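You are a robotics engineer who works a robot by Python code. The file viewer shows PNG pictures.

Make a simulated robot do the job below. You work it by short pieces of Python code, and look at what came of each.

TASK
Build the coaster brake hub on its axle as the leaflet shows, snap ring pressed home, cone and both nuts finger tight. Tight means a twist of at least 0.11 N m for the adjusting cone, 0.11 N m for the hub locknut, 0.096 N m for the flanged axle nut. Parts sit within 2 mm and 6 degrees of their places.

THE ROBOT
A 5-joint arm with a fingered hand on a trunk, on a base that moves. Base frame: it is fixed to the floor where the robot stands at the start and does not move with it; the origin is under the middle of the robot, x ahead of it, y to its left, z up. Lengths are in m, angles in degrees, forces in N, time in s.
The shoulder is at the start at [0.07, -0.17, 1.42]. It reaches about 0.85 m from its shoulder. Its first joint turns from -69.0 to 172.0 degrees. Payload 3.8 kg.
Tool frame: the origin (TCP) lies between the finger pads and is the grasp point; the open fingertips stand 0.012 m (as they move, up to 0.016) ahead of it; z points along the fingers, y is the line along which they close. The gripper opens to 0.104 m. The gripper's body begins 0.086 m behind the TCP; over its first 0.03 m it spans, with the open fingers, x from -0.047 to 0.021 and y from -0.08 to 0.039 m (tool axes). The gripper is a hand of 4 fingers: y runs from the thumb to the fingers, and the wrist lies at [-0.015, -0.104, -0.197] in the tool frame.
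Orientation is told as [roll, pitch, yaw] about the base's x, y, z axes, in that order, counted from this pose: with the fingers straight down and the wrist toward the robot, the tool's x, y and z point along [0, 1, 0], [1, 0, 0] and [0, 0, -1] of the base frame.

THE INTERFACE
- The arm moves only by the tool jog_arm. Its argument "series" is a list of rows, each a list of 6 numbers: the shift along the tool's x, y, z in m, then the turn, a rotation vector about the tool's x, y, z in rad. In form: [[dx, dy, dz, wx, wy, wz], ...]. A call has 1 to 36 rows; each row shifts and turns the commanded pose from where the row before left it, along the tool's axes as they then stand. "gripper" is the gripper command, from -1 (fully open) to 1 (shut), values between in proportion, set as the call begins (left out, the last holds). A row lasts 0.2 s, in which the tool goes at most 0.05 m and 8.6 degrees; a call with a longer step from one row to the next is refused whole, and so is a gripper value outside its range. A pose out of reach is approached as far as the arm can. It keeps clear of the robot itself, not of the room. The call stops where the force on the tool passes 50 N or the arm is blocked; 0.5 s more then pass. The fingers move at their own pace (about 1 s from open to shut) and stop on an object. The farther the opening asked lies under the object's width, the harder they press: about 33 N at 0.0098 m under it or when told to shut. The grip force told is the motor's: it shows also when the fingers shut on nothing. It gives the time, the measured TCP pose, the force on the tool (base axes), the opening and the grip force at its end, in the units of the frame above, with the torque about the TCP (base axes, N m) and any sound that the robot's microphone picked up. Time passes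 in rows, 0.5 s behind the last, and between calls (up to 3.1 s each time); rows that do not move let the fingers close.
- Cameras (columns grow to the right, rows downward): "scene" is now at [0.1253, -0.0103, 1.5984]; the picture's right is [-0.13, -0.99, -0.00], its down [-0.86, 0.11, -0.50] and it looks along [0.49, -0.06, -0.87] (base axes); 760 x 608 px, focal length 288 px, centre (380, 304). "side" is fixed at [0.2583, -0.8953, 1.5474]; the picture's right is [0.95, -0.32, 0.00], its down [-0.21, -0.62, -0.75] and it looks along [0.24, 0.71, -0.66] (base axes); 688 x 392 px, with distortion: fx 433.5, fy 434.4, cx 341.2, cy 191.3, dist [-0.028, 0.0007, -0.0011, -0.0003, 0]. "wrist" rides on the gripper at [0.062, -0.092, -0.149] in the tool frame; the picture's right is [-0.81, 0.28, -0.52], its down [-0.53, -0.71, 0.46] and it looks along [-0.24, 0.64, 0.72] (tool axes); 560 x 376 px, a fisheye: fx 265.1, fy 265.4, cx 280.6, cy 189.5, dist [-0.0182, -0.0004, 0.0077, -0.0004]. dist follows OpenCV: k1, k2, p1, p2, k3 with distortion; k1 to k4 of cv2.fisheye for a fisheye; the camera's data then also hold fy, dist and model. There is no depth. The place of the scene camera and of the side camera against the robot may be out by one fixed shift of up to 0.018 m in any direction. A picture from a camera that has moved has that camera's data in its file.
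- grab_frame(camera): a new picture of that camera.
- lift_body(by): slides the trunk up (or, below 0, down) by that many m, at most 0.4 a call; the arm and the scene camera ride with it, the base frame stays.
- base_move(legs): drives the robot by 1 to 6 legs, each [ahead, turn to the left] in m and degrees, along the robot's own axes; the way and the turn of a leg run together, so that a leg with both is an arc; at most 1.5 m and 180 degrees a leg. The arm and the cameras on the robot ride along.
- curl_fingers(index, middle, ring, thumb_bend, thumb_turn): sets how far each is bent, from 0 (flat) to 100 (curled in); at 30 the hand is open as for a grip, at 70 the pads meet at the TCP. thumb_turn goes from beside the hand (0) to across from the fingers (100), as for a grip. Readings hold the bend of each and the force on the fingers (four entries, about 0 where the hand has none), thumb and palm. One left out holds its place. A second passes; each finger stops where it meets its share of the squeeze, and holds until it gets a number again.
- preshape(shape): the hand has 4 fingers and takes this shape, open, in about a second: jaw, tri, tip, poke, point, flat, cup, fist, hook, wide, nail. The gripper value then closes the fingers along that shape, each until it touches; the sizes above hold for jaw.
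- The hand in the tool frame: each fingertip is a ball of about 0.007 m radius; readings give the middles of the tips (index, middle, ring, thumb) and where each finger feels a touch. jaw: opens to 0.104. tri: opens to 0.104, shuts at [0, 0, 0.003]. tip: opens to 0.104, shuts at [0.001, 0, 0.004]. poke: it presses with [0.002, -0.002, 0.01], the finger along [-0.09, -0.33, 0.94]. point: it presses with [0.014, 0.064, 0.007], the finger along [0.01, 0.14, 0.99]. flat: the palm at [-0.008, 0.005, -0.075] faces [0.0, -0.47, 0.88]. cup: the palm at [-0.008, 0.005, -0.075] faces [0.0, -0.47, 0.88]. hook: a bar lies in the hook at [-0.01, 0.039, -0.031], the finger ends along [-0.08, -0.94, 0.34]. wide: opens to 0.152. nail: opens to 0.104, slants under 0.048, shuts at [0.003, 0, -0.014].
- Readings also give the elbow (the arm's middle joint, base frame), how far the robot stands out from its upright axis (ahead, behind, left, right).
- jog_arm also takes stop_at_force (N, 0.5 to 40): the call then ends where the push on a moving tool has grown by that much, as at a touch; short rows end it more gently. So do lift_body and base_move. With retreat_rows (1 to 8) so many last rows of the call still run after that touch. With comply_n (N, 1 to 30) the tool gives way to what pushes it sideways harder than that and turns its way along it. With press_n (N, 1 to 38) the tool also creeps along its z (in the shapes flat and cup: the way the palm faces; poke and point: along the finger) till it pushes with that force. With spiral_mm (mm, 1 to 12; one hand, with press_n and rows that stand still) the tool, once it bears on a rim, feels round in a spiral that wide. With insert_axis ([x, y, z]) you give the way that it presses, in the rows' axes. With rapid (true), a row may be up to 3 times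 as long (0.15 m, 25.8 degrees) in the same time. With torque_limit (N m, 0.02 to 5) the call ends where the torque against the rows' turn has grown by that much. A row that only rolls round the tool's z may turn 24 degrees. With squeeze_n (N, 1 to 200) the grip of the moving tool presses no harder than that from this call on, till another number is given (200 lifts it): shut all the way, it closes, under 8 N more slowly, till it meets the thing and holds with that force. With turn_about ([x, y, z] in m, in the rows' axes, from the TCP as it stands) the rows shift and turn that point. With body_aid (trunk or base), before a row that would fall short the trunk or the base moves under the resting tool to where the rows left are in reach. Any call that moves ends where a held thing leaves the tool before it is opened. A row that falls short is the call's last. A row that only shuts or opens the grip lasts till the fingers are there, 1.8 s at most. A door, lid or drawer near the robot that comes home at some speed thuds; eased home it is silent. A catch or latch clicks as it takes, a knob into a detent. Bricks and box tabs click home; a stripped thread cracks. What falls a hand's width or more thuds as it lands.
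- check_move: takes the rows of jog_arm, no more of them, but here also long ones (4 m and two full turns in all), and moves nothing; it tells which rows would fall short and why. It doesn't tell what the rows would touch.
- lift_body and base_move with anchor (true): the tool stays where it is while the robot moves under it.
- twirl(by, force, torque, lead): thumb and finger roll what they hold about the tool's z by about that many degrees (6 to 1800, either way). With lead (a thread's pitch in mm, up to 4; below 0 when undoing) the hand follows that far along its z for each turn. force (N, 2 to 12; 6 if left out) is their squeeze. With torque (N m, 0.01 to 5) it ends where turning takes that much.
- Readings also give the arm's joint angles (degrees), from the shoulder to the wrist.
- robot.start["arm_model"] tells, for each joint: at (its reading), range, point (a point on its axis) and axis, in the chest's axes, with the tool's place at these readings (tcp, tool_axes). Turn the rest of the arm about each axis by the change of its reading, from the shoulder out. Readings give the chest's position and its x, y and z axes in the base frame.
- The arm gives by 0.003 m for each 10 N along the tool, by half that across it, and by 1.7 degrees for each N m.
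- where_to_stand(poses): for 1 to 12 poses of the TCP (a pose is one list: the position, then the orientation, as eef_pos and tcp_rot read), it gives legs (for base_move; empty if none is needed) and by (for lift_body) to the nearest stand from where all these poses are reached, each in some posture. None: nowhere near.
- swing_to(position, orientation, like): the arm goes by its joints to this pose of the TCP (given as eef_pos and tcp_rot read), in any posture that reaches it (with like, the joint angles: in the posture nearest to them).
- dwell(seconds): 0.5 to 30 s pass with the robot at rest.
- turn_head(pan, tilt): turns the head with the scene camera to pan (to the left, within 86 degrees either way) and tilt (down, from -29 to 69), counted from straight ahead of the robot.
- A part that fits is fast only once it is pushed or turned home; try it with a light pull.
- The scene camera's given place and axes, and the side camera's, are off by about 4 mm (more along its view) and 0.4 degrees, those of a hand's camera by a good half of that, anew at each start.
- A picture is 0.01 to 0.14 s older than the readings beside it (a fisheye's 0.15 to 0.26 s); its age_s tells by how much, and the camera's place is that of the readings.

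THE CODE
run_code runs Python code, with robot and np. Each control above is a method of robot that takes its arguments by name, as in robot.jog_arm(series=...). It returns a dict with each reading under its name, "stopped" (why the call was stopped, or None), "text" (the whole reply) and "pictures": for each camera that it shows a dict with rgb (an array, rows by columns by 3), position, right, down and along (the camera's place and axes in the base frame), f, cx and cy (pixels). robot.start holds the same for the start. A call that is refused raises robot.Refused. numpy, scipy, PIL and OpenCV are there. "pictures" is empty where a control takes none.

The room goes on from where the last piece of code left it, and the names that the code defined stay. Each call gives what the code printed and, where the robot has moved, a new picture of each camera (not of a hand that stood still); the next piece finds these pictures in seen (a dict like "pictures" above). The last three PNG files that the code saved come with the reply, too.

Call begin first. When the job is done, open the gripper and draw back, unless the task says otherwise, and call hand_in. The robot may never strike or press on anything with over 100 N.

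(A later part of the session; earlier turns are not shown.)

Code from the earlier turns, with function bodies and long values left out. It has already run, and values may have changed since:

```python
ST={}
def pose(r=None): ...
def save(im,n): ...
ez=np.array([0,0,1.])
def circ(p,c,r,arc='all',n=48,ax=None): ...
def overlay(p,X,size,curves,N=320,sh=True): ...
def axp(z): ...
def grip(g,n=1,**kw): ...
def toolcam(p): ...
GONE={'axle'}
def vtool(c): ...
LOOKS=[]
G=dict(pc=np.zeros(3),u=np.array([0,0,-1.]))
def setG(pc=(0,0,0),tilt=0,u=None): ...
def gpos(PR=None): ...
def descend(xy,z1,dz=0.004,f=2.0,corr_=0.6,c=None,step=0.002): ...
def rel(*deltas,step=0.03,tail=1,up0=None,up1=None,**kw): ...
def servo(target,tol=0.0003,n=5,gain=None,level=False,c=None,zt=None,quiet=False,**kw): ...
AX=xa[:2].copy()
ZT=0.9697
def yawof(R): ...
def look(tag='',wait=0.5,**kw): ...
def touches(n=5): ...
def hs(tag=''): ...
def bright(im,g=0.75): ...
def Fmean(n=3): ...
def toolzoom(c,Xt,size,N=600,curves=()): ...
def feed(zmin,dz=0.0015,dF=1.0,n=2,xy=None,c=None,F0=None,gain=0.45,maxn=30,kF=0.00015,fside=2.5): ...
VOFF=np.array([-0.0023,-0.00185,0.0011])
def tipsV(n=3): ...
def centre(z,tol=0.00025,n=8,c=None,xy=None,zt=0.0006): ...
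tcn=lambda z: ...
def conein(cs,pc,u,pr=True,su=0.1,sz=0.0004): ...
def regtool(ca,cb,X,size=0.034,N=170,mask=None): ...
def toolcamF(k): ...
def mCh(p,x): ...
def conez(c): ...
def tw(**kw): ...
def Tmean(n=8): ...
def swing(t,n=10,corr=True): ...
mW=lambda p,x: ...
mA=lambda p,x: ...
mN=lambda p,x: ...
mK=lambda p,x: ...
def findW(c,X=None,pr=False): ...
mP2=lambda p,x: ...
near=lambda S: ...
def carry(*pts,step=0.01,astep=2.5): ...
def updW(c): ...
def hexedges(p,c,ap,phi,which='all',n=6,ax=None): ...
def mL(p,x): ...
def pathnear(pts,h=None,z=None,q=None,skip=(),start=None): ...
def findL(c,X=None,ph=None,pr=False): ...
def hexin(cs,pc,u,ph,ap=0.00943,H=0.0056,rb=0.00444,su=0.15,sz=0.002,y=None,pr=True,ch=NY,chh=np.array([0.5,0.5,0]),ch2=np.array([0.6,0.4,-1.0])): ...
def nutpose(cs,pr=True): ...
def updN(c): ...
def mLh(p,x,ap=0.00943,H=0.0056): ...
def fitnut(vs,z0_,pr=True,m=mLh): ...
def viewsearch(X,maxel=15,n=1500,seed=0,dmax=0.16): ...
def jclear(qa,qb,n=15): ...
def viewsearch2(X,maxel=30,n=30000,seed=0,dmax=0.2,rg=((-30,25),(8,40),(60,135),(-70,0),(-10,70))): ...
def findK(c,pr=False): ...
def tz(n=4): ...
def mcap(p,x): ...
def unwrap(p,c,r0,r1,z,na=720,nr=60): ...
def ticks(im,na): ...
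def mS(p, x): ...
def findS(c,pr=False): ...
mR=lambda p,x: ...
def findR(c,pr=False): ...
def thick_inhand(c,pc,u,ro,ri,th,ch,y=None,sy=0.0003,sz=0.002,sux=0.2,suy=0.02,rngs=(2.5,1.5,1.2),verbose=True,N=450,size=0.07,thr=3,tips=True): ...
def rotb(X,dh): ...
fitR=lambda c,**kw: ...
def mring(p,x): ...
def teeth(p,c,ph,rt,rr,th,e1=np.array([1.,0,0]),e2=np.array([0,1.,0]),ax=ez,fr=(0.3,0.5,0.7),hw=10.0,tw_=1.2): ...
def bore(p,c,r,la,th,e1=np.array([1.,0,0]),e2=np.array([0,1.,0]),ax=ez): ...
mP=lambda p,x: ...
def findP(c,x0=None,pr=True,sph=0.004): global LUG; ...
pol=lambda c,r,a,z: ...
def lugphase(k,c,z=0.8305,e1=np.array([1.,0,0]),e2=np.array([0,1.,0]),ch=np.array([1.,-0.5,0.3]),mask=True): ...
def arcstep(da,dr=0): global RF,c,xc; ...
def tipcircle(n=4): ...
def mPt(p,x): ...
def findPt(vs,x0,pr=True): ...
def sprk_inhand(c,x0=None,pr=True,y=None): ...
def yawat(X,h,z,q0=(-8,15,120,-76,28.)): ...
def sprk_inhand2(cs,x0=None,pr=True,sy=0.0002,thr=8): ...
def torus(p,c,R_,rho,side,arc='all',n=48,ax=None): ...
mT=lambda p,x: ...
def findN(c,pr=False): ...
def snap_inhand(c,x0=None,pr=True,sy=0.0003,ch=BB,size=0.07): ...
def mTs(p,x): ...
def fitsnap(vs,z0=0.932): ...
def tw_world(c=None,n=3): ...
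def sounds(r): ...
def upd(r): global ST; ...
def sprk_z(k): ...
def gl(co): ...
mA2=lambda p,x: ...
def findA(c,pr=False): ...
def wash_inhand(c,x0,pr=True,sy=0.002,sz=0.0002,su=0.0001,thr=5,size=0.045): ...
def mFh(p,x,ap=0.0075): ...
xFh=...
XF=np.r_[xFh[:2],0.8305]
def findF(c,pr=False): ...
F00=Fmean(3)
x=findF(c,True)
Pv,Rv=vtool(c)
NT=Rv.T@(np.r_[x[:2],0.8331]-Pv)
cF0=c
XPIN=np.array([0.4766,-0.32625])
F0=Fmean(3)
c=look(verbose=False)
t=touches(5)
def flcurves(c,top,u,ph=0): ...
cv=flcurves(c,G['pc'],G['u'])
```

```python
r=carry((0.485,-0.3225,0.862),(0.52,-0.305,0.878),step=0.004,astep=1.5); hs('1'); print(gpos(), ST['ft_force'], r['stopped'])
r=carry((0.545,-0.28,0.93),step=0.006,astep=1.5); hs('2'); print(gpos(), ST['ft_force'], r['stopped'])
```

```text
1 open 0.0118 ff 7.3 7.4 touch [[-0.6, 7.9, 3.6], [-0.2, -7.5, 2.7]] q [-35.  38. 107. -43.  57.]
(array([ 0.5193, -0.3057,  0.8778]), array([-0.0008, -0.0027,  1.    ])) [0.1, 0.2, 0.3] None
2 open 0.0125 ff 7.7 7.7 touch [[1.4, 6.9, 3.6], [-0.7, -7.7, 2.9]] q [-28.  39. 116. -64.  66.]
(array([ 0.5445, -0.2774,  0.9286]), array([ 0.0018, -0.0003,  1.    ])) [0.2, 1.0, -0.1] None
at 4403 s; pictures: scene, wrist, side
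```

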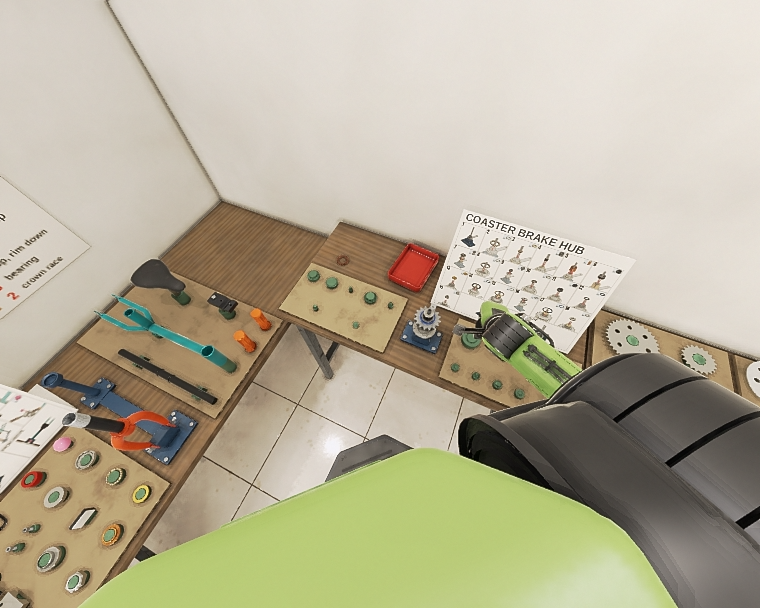

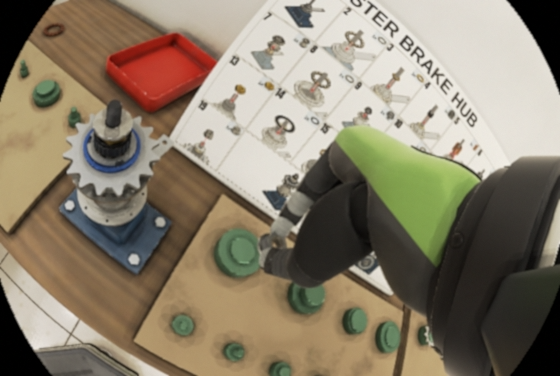

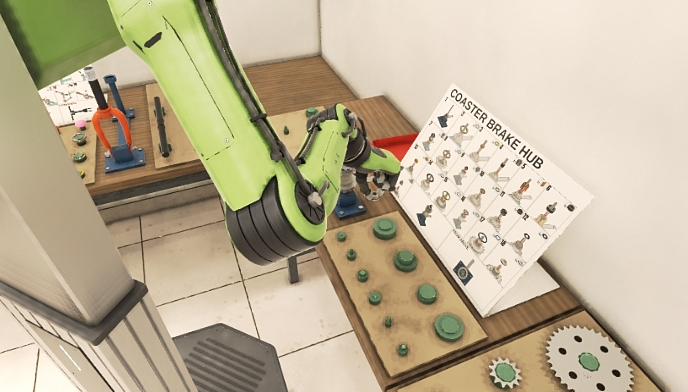

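```python
r=carry((0.52,-0.235,1.005),step=0.007,astep=1.5); hs('3'); print(gpos(), ST['ft_force'], r['stopped'])
r=carry(axp(1.008),step=0.007,astep=1.5); hs('4'); print(gpos(), ST['ft_force'], r['stopped'], yawof(pose()[1]))
c=look()
print(gpos(vtool(c)))
top=np.array(G['pc']); 
im1=toolzoom(c,top+np.array([0,0,0.005]),0.04,600,flcurves(c,top,G['u']))
im2=toolzoom(c,top+np.array([0,0,0.005]),0.04,600,[])
save(np.hstack([im1,im2]),'a.png')
```

```text
3 open 0.0125 ff 7.7 7.6 touch [[0.6, 6.1, 4.5], [0.1, -8.0, 3.3]] q [-23.  36. 131. -85.  64.]
(array([ 0.5216, -0.2363,  1.0062]), array([-0.0036,  0.0009,  1.    ])) [-0.5, 0.1, -0.6] None
4 open 0.0104 ff 7.1 7.1 touch [[-0.5, 6.7, 4.4], [0.1, -8.3, 3.0]] q [-10.  21. 126. -84.  36.]
(array([ 0.5221, -0.1483,  1.0071]), array([0.0044, 0.003 , 1.    ])) [-0.7, 0.4, 0.1] None 20.9
 loc n=32+0 med=0.67 w=[-0.1  0.8  0.   1.7  0.5  4.3] sdTCP=[0.34 0.29 0.38]
(array([ 0.5215, -0.1462,  1.0081]), array([ 0.0045, -0.0004,  1.    ]))
at 4410 s; pictures: scene, wrist, side, a.png
```

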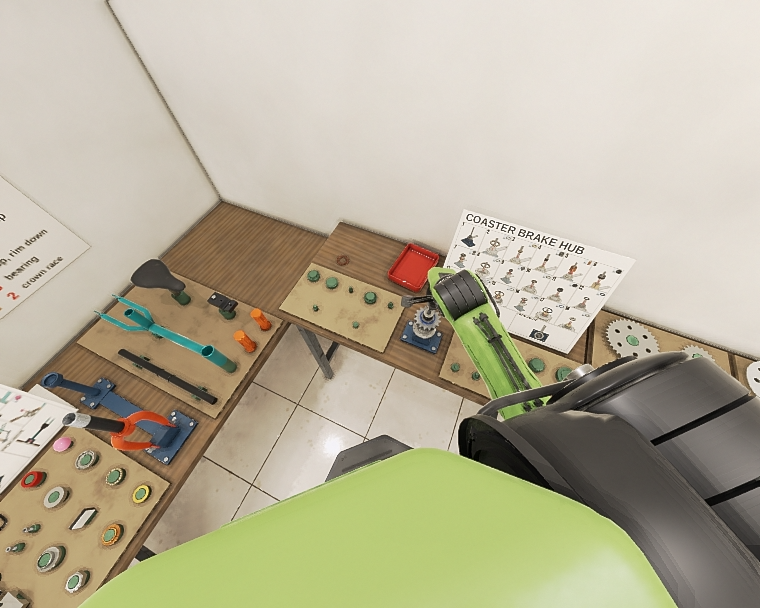

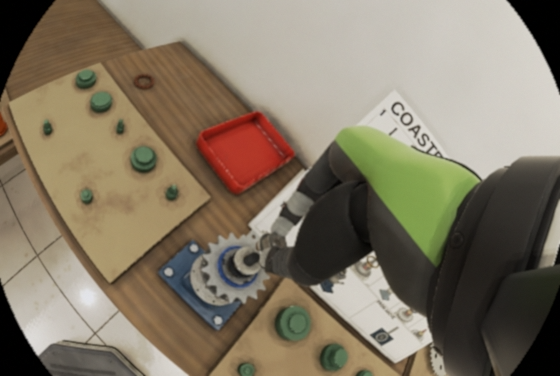

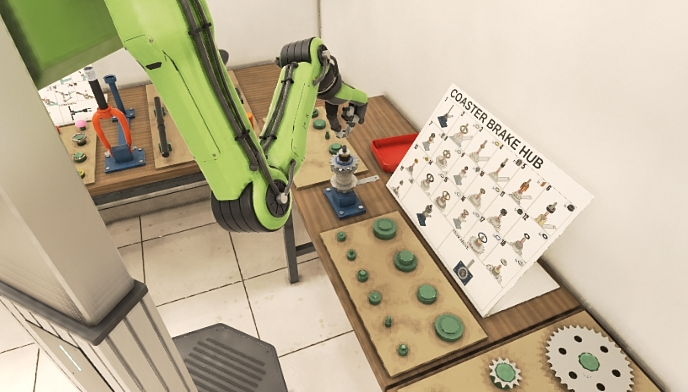

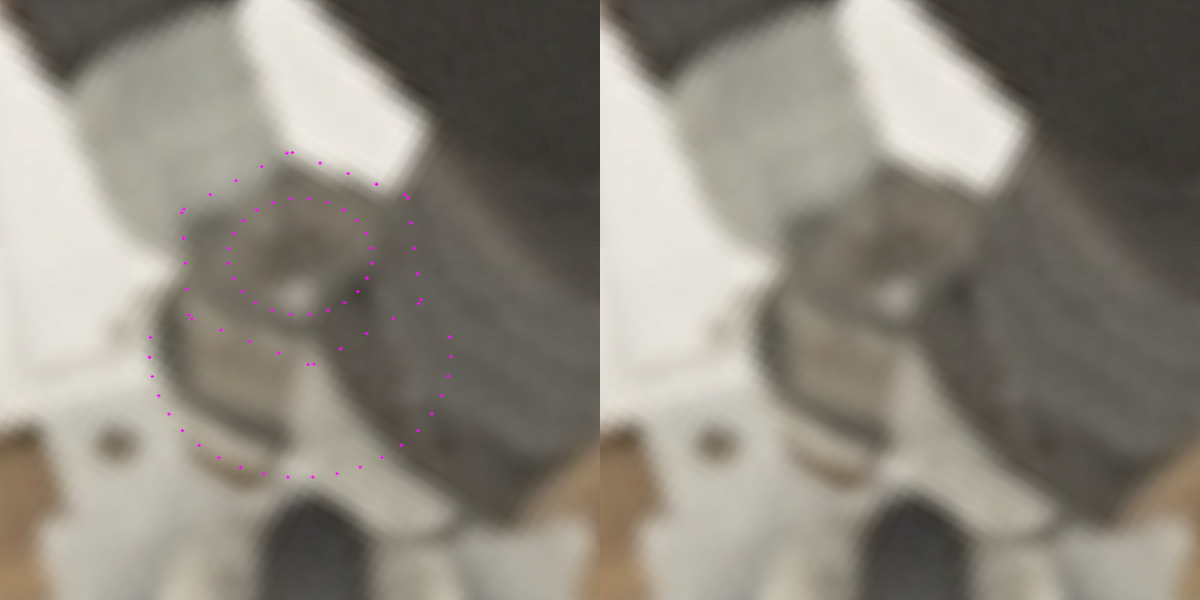

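```python
print(xFh)
ims=[toolzoom(k,top+np.array([0,0,0.005]),0.04,400,[]) for k in LOOKS[-6:]]
save(np.vstack([np.hstack(ims[:3]),np.hstack(ims[3:])]),'a.png')
print([np.round(gpos(vtool(k))[0]*1000,1) for k in LOOKS[-6:]])
```

```text
[ 0.4766 -0.3262  0.8332  0.0054  0.      0.0047  0.8224  0.0102]
[array([ 476.9, -326.6,  841. ]), array([ 476.1, -326.2,  843.6]), array([ 476.7, -326.6,  845.4]), array([ 477.1, -326.5,  849. ]), array([ 476.7, -326.5,  851.6]), array([ 521.5, -146.2, 1008.1])]
at 4410 s; pictures: a.png
```

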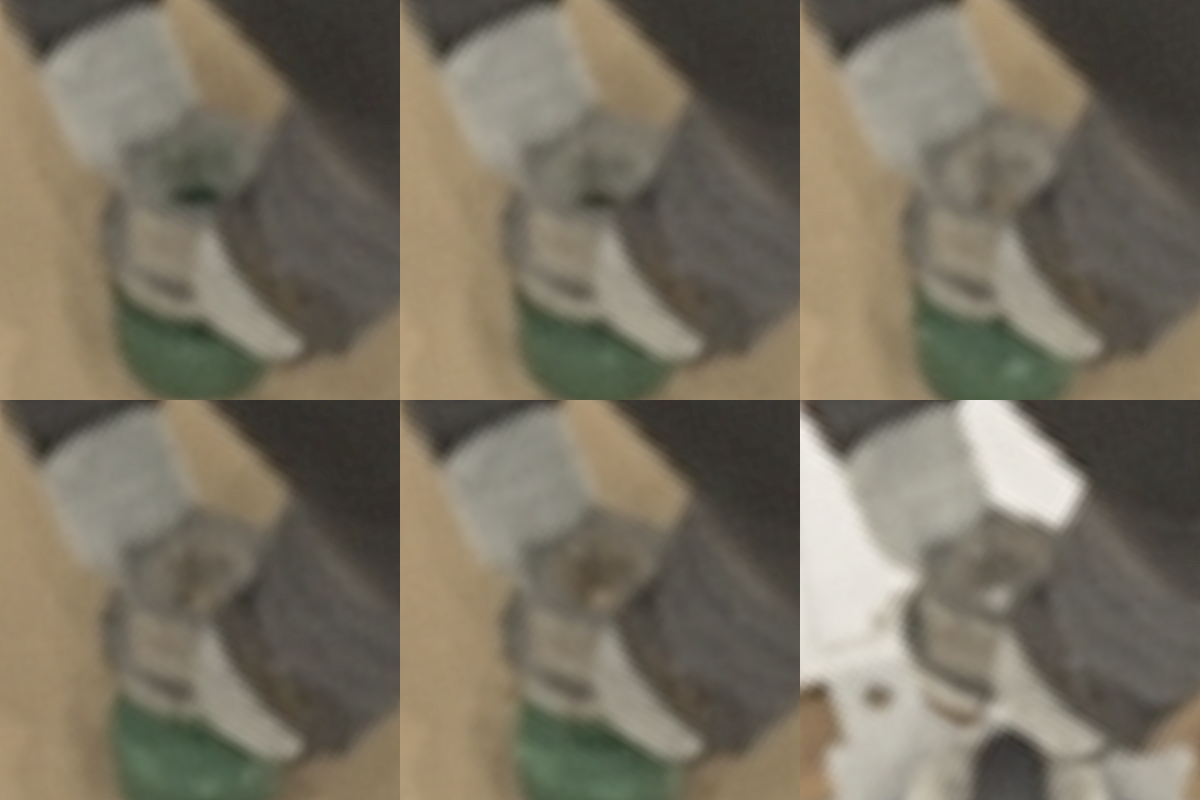

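```python
setG((-0.0022,-0.0024,0.012),u=(0.003,0,-1))
c=descend(AX,0.976,dz=0.006,f=2.0,c=c)
c=centre(ZT+0.0022,c=c)
Pv,Rv=vtool(c)
cur=[circ(c,axp(ZT),0.00475,'all',24)[0]]
im1=bright(overlay(c,axp(ZT+0.004),0.045,cur+[Pv+k@Rv.T for k in flcurves(c,np.array(G['pc'])+0.0108*np.array(G['u']),G['u'])],600))
im2=bright(overlay(c,axp(ZT+0.004),0.045,[],600))
save(np.hstack([im1,im2]),'a.png'); hs()
```

```text
z 991.8 xy err [ 0.3 -1.1] F [0.5, -0.6, 0.4] ff [7.1, 0.0, 0.0, 0.1, 7.2, 0.1] open 0.01
  z 984.9 xy err [ 1.   -0.49] F [-0.3, 0.2, 0.5] ff [7.0, 0.0, 0.0, 0.0, 7.1, 0.1] open 0.01
  z 980.1 xy err [ 0.22 -0.11] F [-0.4, -0.1, -0.3] ff [7.1, 0.1, 0.1, 0.0, 7.1, 0.0] open 0.01
  z 976.2 xy err [ 0.02 -0.15] F [-0.2, -0.4, 0.1] ff [7.1, 0.1, 0.0, 0.0, 7.1, 0.1] open 0.01
  centred in 8 err [ 0.26  0.33 -0.04] tilt [ 0.35 -0.03] F [0.1, 0.2, -0.2] ff 7.1 7.1
 open 0.01 ff 7.1 7.1 touch [[-0.2, 7.2, 4.2], [0.4, -8.6, 2.9]] q [-11.  20. 122. -78.  35.]
at 4425 s; pictures: scene, wrist, side, a.png
```

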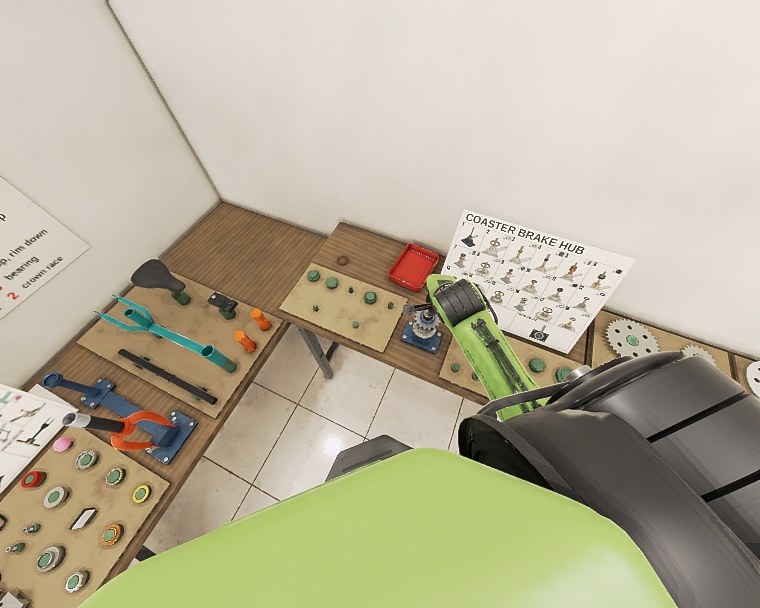

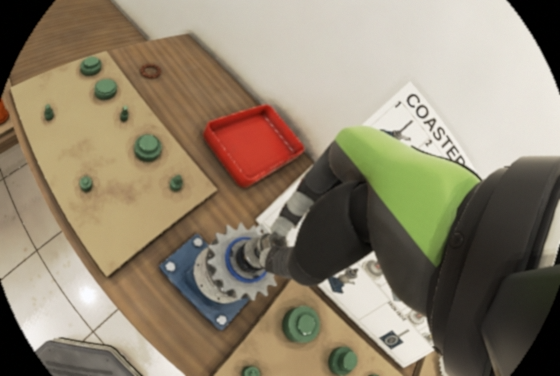

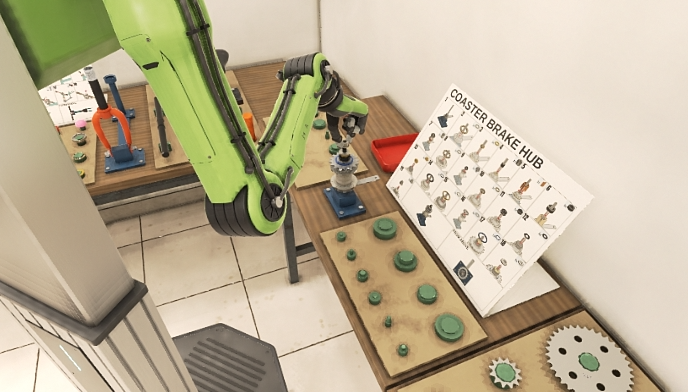

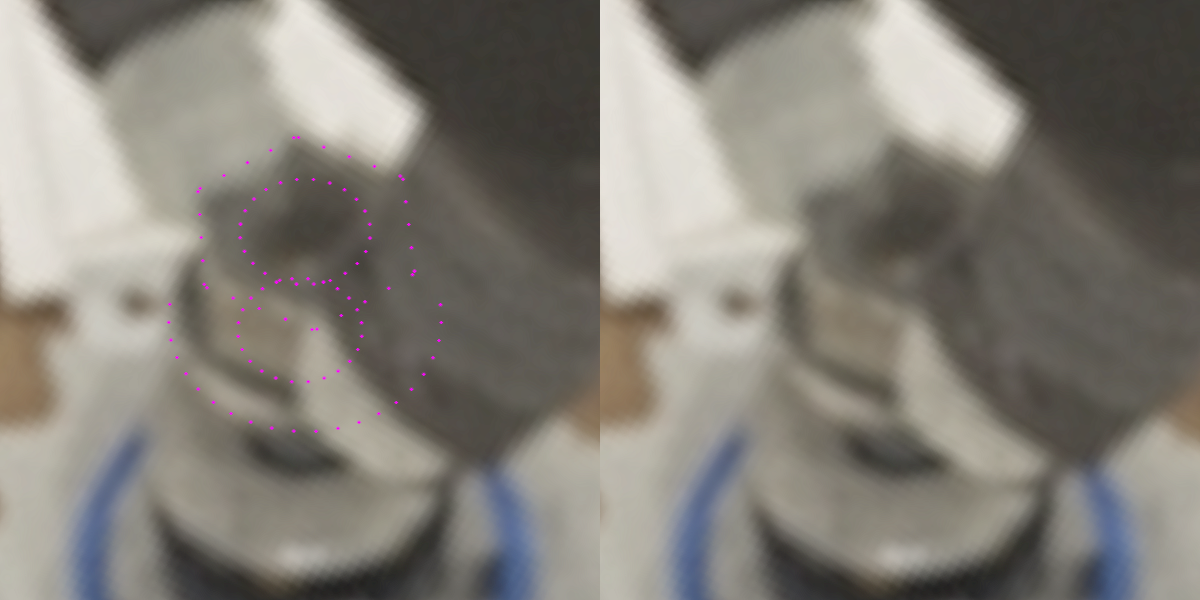

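```python
F0=Fmean(6); print(F0)
c=feed(ZT-0.0045,dz=0.0012,dF=1.0,n=3,c=c,F0=F0,fside=2.5)
Pv,Rv=vtool(c)
im1=bright(overlay(c,axp(ZT+0.0),0.045,[Pv+k@Rv.T for k in flcurves(c,np.array(G['pc'])+0.0108*np.array(G['u']),G['u'])],600))
im2=bright(overlay(c,axp(ZT+0.0),0.045,[],600))
save(np.hstack([im1,im2]),'a.png'); hs()
```

```text
[-0.195   0.1283  0.0417]
  z 970.61 off axis [-0.51  0.6 ] dF [ 0.09 -0.18 -0.1 ] ff 7.5 7.4 0.0123
  z 969.24 off axis [-0.31  0.27] dF [ 0.24 -0.14 -0.1 ] ff 7.4 7.4 0.0124
  z 968.69 off axis [-0.13  0.49] dF [ 0.11 -0.17 -0.31] ff 7.6 7.4 0.0124
  z 967.30 off axis [0.03 0.26] dF [ 0.3  -0.11 -0.28] ff 7.5 7.4 0.0124
  z 966.12 off axis [-0.04 -0.03] dF [ 0.27 -0.15 -0.16] ff 7.5 7.5 0.0124
  z 965.19 off axis [ 0.36 -0.22] dF [ 0.34 -0.32 -0.14] ff 7.5 7.5 0.0124
 open 0.0124 ff 7.5 7.5 touch [[1.0, 7.0, 3.9], [0.4, -8.3, 3.0]] q [-12.  20. 120. -76.  34.]
at 4440 s; pictures: scene, wrist, side, a.png
```

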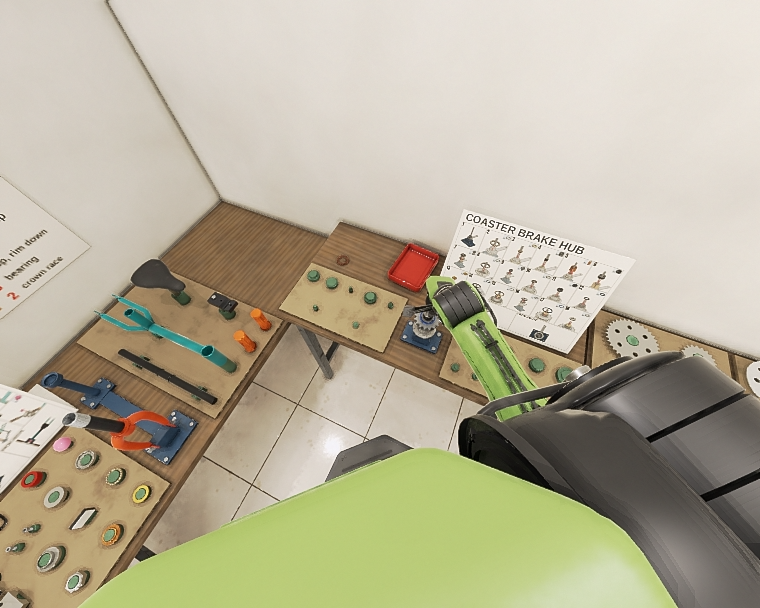

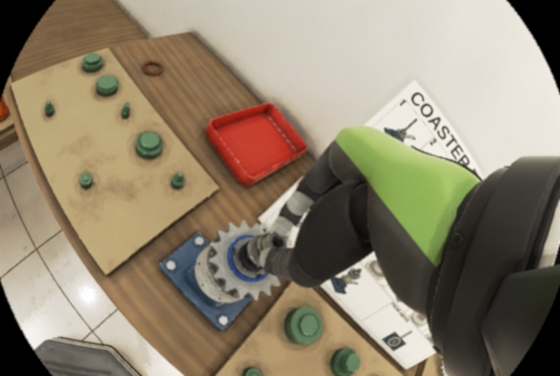

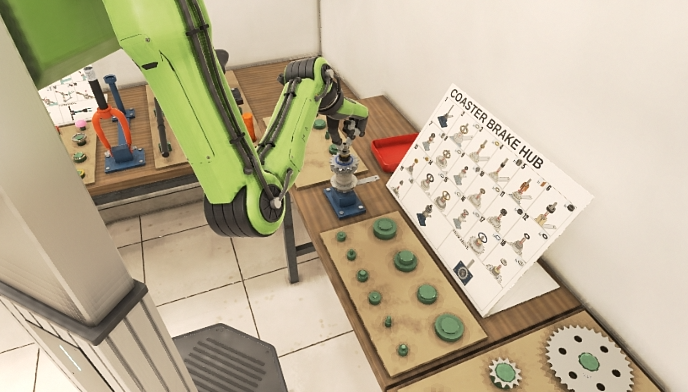

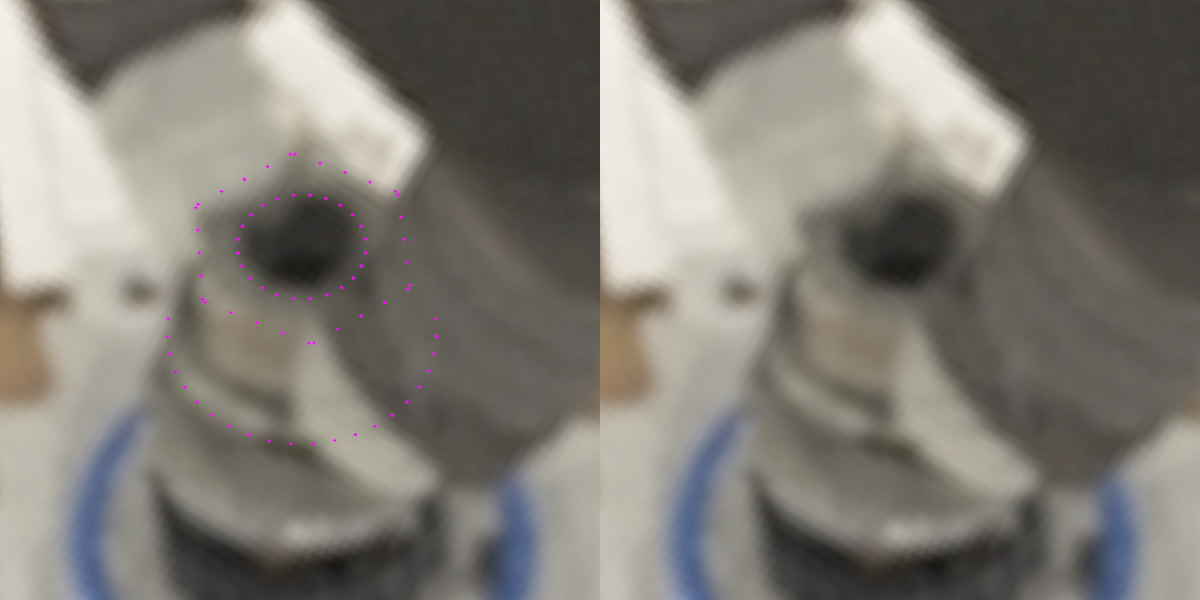

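```python
c=feed(0.9555,dz=0.0012,dF=1.0,n=3,c=c,F0=F0,fside=2.5)
Pv,Rv=vtool(c)
im1=bright(overlay(c,axp(ZT-0.004),0.045,[Pv+k@Rv.T for k in flcurves(c,np.array(G['pc'])+0.0108*np.array(G['u']),G['u'])],600))
im2=bright(overlay(c,axp(ZT-0.004),0.045,[],600))
save(np.hstack([im1,im2]),'a.png'); hs(); print(tipsV())
```

```text
z 964.04 off axis [ 0.29 -0.19] dF [ 0.   -0.23 -0.2 ] ff 7.5 7.6 0.0124
  z 962.54 off axis [-0.32  0.08] dF [ 1.33 -0.05  0.12] ff 7.7 6.5 0.012
  z 961.41 off axis [-0.15  0.05] dF [ 1.04 -0.34 -0.05] ff 7.3 7.0 0.012
  z 960.03 off axis [-0.08  0.06] dF [ 0.24  0.14 -0.12] ff 7.4 7.2 0.012
  z 959.56 off axis [0.25 0.23] dF [0.36 0.24 0.16] ff 7.5 7.3 0.012
  z 958.93 off axis [-0.12 -0.1 ] dF [1.79 0.98 2.11] ff 8.8 6.1 0.0126
 open 0.0126 ff 8.8 6.1 touch [[0.8, 6.7, 3.6], [-0.1, -7.7, 1.8]] q [-12.  20. 120. -75.  34.]
[[-0.0011  0.01    0.0052]
 [-0.0101 -0.004  -0.0566]
 [-0.0274 -0.0063 -0.0644]
 [-0.0018 -0.0152  0.0029]]
at 4454 s; pictures: scene, wrist, side, a.png
```

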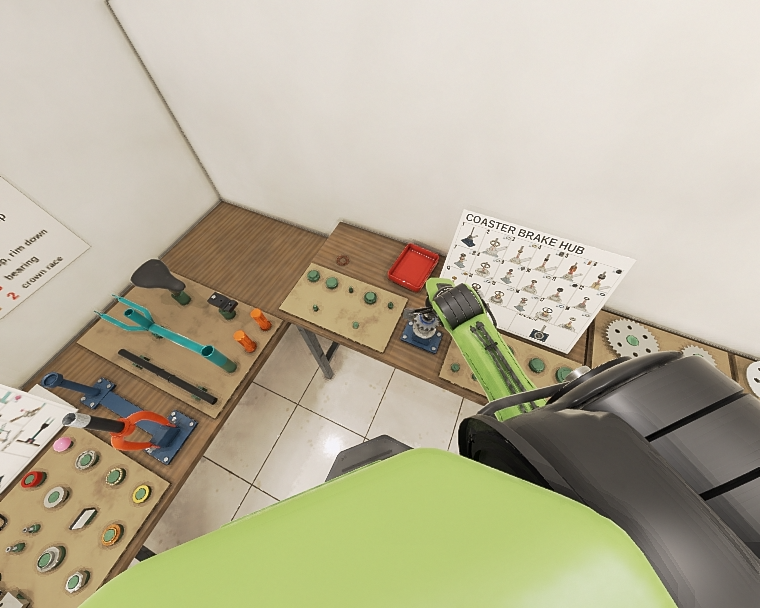

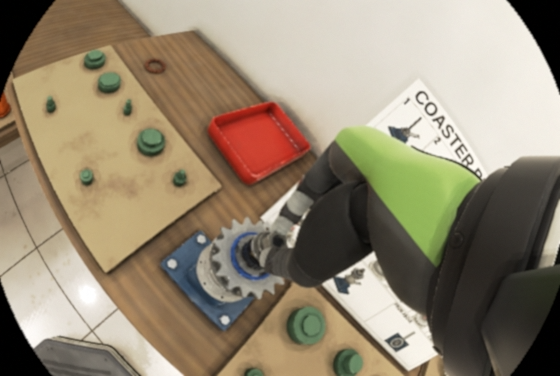

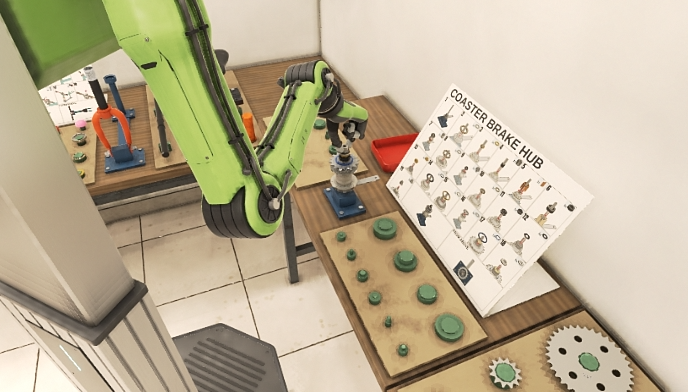

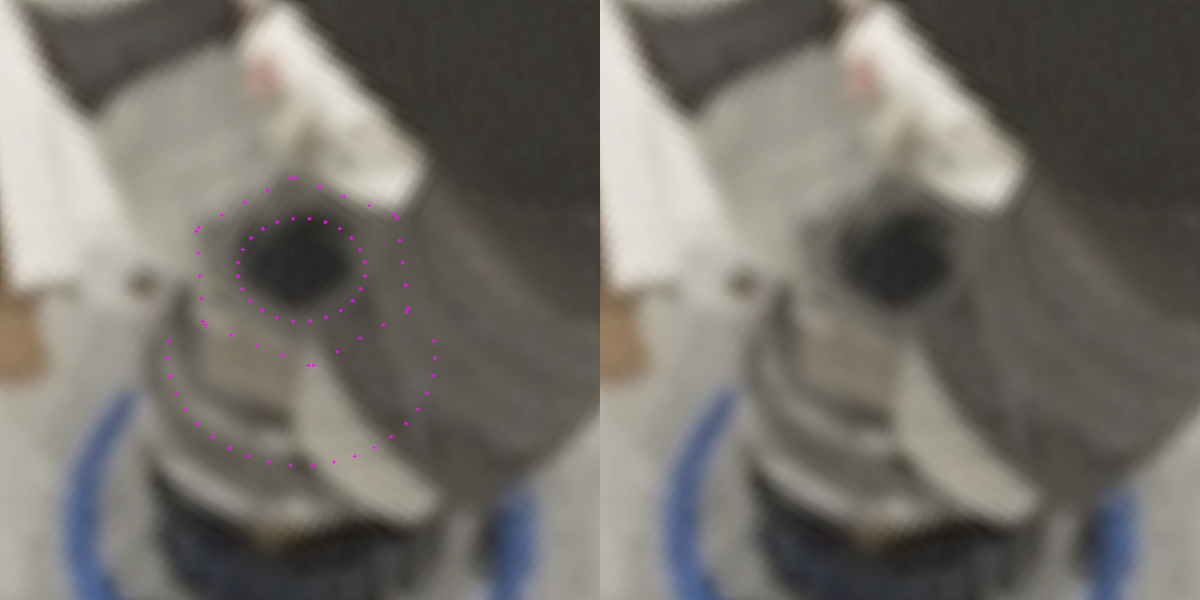

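```python
def shot(z=ZT-0.006,size=0.05,cur=()):
    global c
    c=look(verbose=False); p,up=gpos(vtool(c)); Pv,Rv=vtool(c)
    tv=Pv+tipsV()@Rv.T
    print('G',np.round(p*1000,2),'off',np.round((p[:2]-AX)*1000,2),'tilt',np.round(np.degrees(up[:2]),2),'tips z',np.round(tv[[0,3],2]*1000,1),'mid off',np.round((tv[[0,3],:2].mean(0)-AX)*1000,1),'F',np.round(Fmean(2)-F0,1)); hs()
    return bright(overlay(c,axp(z),size,list(cur),500))
r=tw(by=360,force=6,lead=1.0); print(r['text'][-600:])
ims=[shot()]
save(np.hstack(ims),'a.png')
```

```text
EXTRA 4472.5 {'fingers rolled': 365.0, 'strokes': 9}
{'by': 360, 'force': 6, 'lead': 1.0} -> ['fingers rolled: 365.0', 'strokes: 9'] None open 0.0204
8.0, 65.0, 100.0]
finger forces: [0.0, 0.0, 0.1, 0.1, 0.0, 0.1]
fingertips: [[0.0073, 0.0149, 0.004], [-0.0084, -0.0033, -0.0516], [-0.0251, -0.0047, -0.0594], [-0.0064, -0.0161, 0.0034]]
joint angles: [-12.2, 19.7, 0.0, 119.2, 0.0, -74.3, 33.7]
elbow: [0.2759, -0.4325, 1.1207]
trunk travel left (down, up): [-0.889, 0.051]
robot x, y, heading: [0.0444, -0.2644, 47.2]
stands out: [0.457, 0.272, 0.309, 0.348]
chest position: [0.0453, -0.2634, 1.4374]
chest axes: [[0.6791, 0.734, 0.0], [-0.734, 0.6791, 0.0002], [0.0002, -0.0001, 1.0]]
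head pan, tilt: [-20.1, 60.0]
fingers rolled: 365.0
strokes: 9
G [ 522.41 -148.26  956.61] off [-0.21 -0.75] tilt [ 0.26 -0.25] tips z [963.6 964.7] mid off [ 0.2 -0.9] F [ 0.2 -0.2 -0.2]
 open 0.0214 ff 0.1 0.0 touch [None, None] q [-12.  20. 119. -74.  34.]
at 4476 s; pictures: scene, wrist, side, a.png
```

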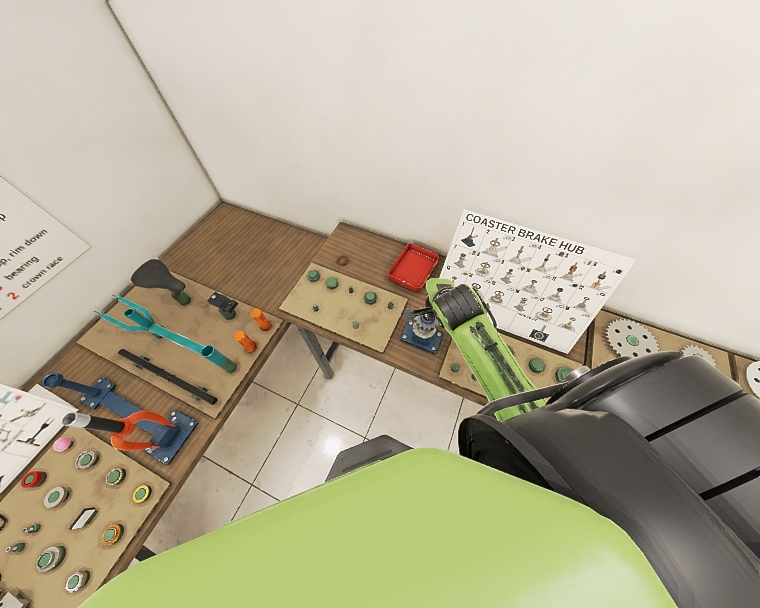

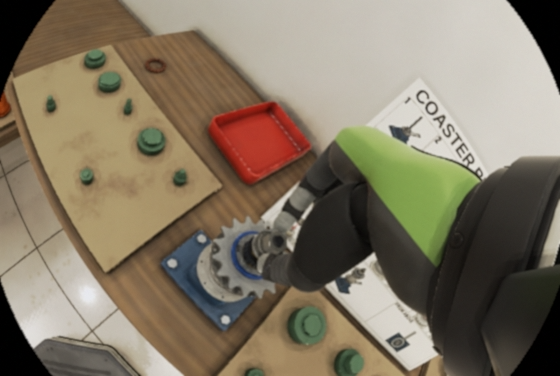

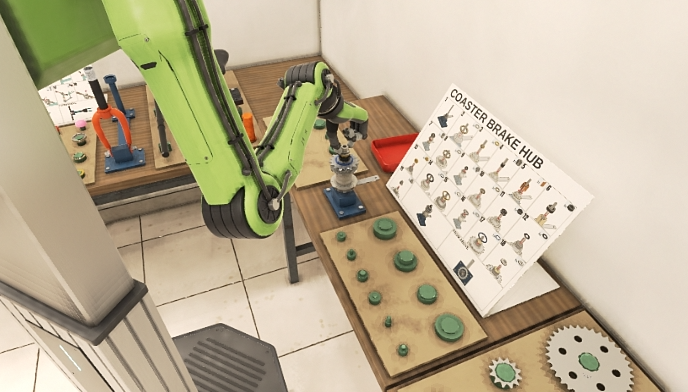

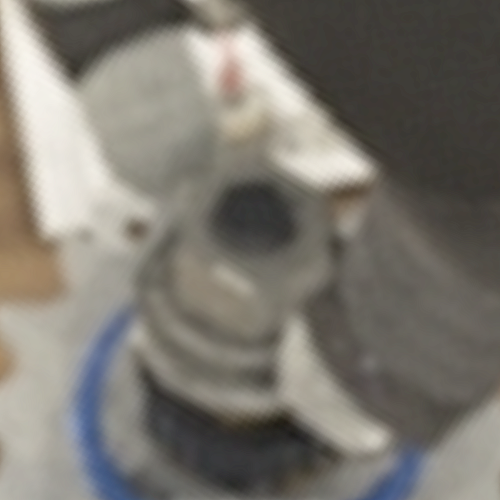

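```python
def nutcur(ztop,phi=0):
    return [hexedges(c,axp(ztop),0.0075,np.radians(phi),n=5)[0], circ(c,axp(ztop-0.011),0.0103,(-90,90),40)[0], circ(c,axp(0.955),0.01225,(-90,90),40)[0], circ(c,axp(ZT),0.004,'all',16)[0]]
ims=ims[:1]
for k in range(2):
    r=tw(by=480,force=6)
    ims.append(shot())
save(np.hstack(ims),'a.png')
```

```text
EXTRA 4502.0 {'fingers rolled': 486.0, 'strokes': 12}
{'by': 480, 'force': 6} -> ['fingers rolled: 486.0', 'strokes: 12'] None open 0.0193
G [ 522.41 -148.29  956.62] off [-0.21 -0.79] tilt [ 0.25 -0.24] tips z [963.5 964.3] mid off [-0.5 -0.4] F [ 0.3 -0.2 -0.1]
 open 0.021 ff 0.1 0.0 touch [None, None] q [-12.  20. 119. -74.  34.]
   EXTRA 4531.4 {'fingers rolled': 474.0, 'strokes': 12}
{'by': 480, 'force': 6} -> ['fingers rolled: 474.0', 'strokes: 12'] None open 0.0255
G [ 522.5  -148.26  956.65] off [-0.12 -0.76] tilt [ 0.26 -0.25] tips z [963.2 964.4] mid off [ 0.9 -0.3] F [ 0.   0.1 -0.3]
 open 0.0227 ff 0.1 0.0 touch [None, None] q [-12.  20. 119. -74.  34.]
at 4534 s; pictures: scene, wrist, side, a.png
```

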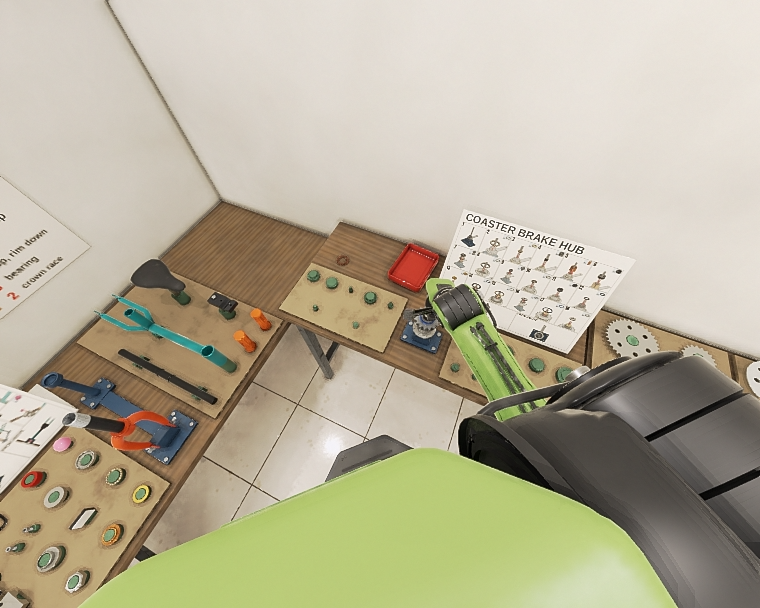

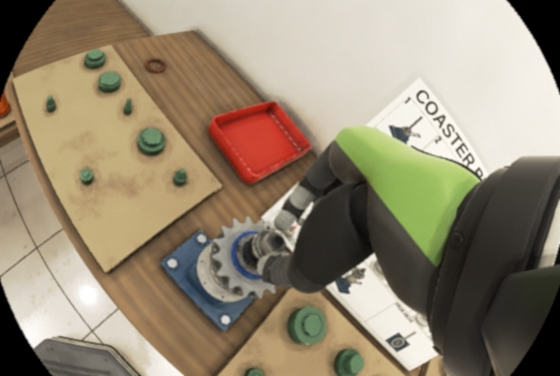

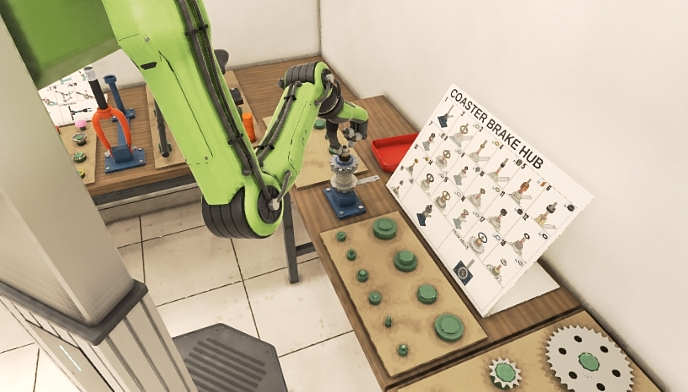

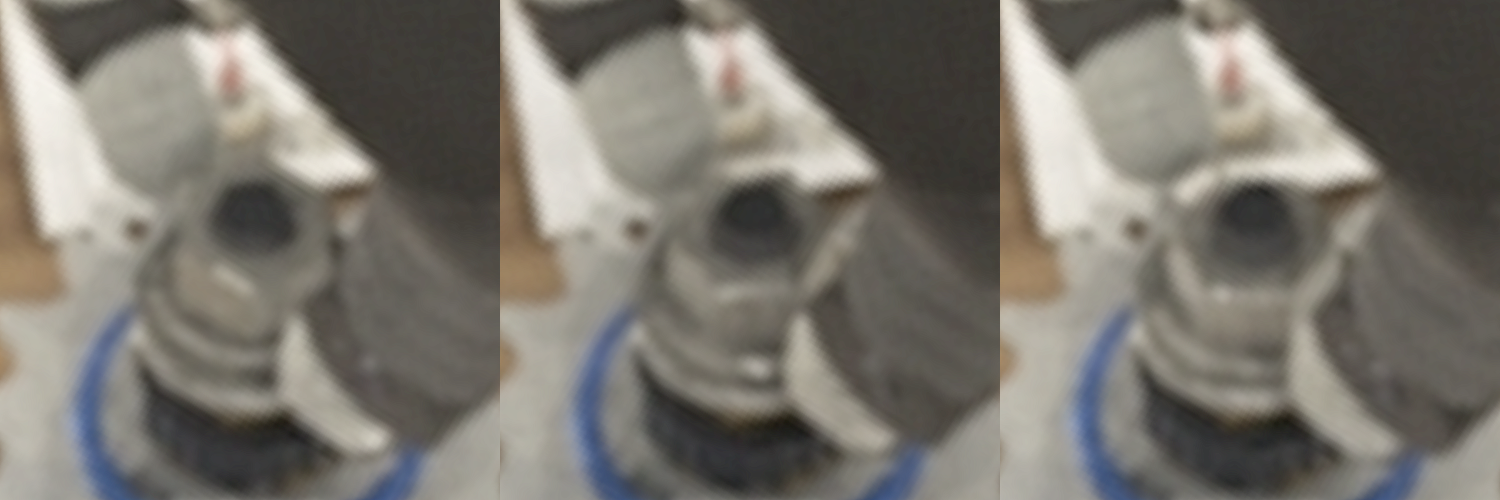

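```python
ims=ims[-1:]
NL=[c]
for k in range(2):
    r=tw(by=480,force=6)
    ims.append(shot()); NL.append(c)
row2=[]
for k in NL:
    c=k; row2.append(bright(overlay(c,axp(ZT-0.006),0.05,nutcur(0.966,0)[1:],500)))
save(np.vstack([np.hstack(ims),np.hstack(row2)]),'a.png')
```

```text
EXTRA 4561.1 {'fingers rolled': 472.0, 'strokes': 12}
{'by': 480, 'force': 6} -> ['fingers rolled: 472.0', 'strokes: 12'] None open 0.0232
G [ 522.44 -148.32  956.68] off [-0.18 -0.81] tilt [ 0.29 -0.26] tips z [962.9 965.1] mid off [ 0.  -0.4] F [ 0.3 -0.1  0.3]
 open 0.0206 ff 0.1 0.1 touch [None, None] q [-12.  20. 119. -74.  34.]
   EXTRA 4590.5 {'fingers rolled': 475.0, 'strokes': 12}
{'by': 480, 'force': 6} -> ['fingers rolled: 475.0', 'strokes: 12'] None open 0.0227
G [ 522.48 -148.18  956.4 ] off [-0.14 -0.67] tilt [ 0.28 -0.26] tips z [963.  964.4] mid off [-0.7 -0.4] F [0.4 0.2 0.1]
 open 0.0225 ff 0.0 0.1 touch [None, None] q [-12.  20. 119. -74.  34.]
at 4594 s; pictures: scene, wrist, side, a.png
```

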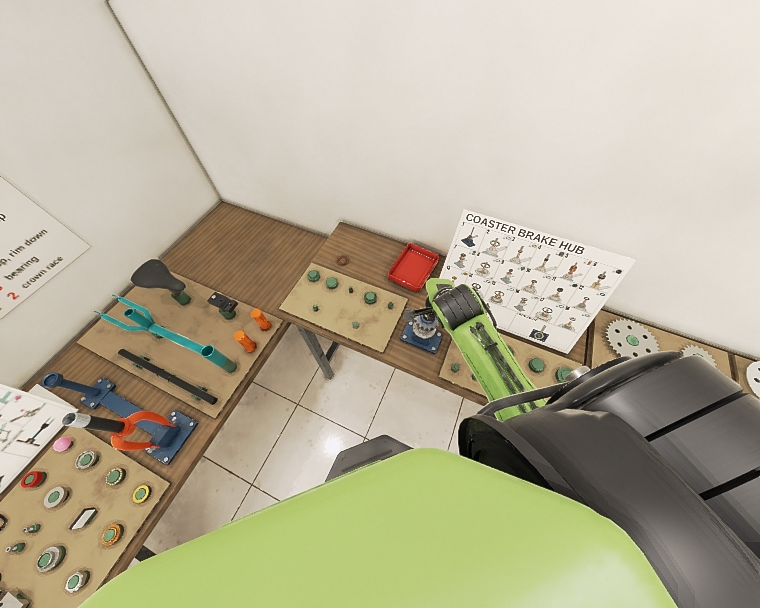

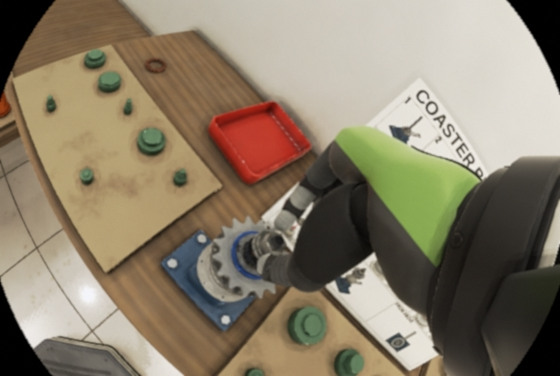

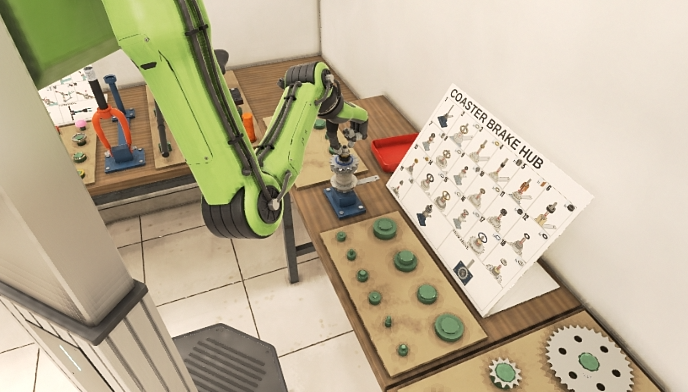

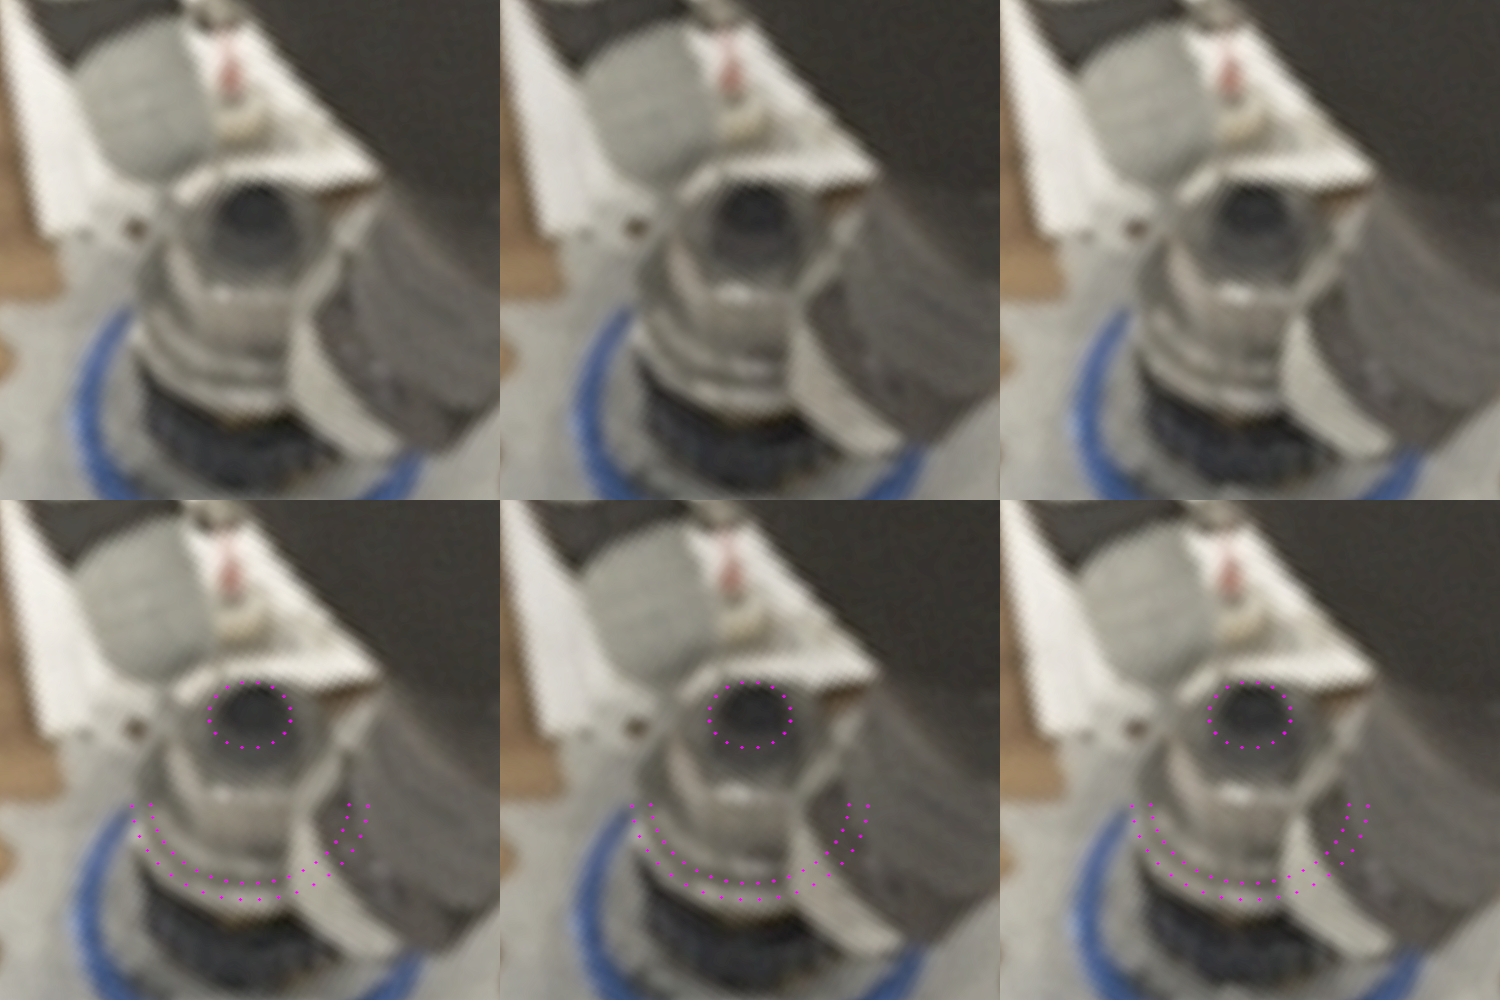

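```python
d=c['position']-axp(0.966); print('cam az',np.degrees(np.arctan2(d[1],d[0])),'el',np.degrees(np.arctan2(d[2],np.hypot(*d[:2]))),'yaw',yawof(pose()[1]))
az=np.degrees(np.arctan2(d[1],d[0]))
def hexcur(z,phi,ap=0.0075):
    pts=[]
    R_=ap/np.cos(np.pi/6)
    for k in range(6):
        a=np.radians(phi+30+60*k); pts.append(axp(z)+R_*np.array([np.cos(a),np.sin(a),0]))
    return np.array(pts)
out=[]
for ph in (az,az+5,az+10):
    out.append(bright(overlay(c,axp(ZT-0.006),0.04,[hexcur(0.965,ph),hexcur(0.958,ph)],500)))
save(np.hstack(out),'a.png')
```

```text
cam az 169.90764851665614 el 54.483773311535 yaw 23.500000000000004
at 4594 s; pictures: a.png
```

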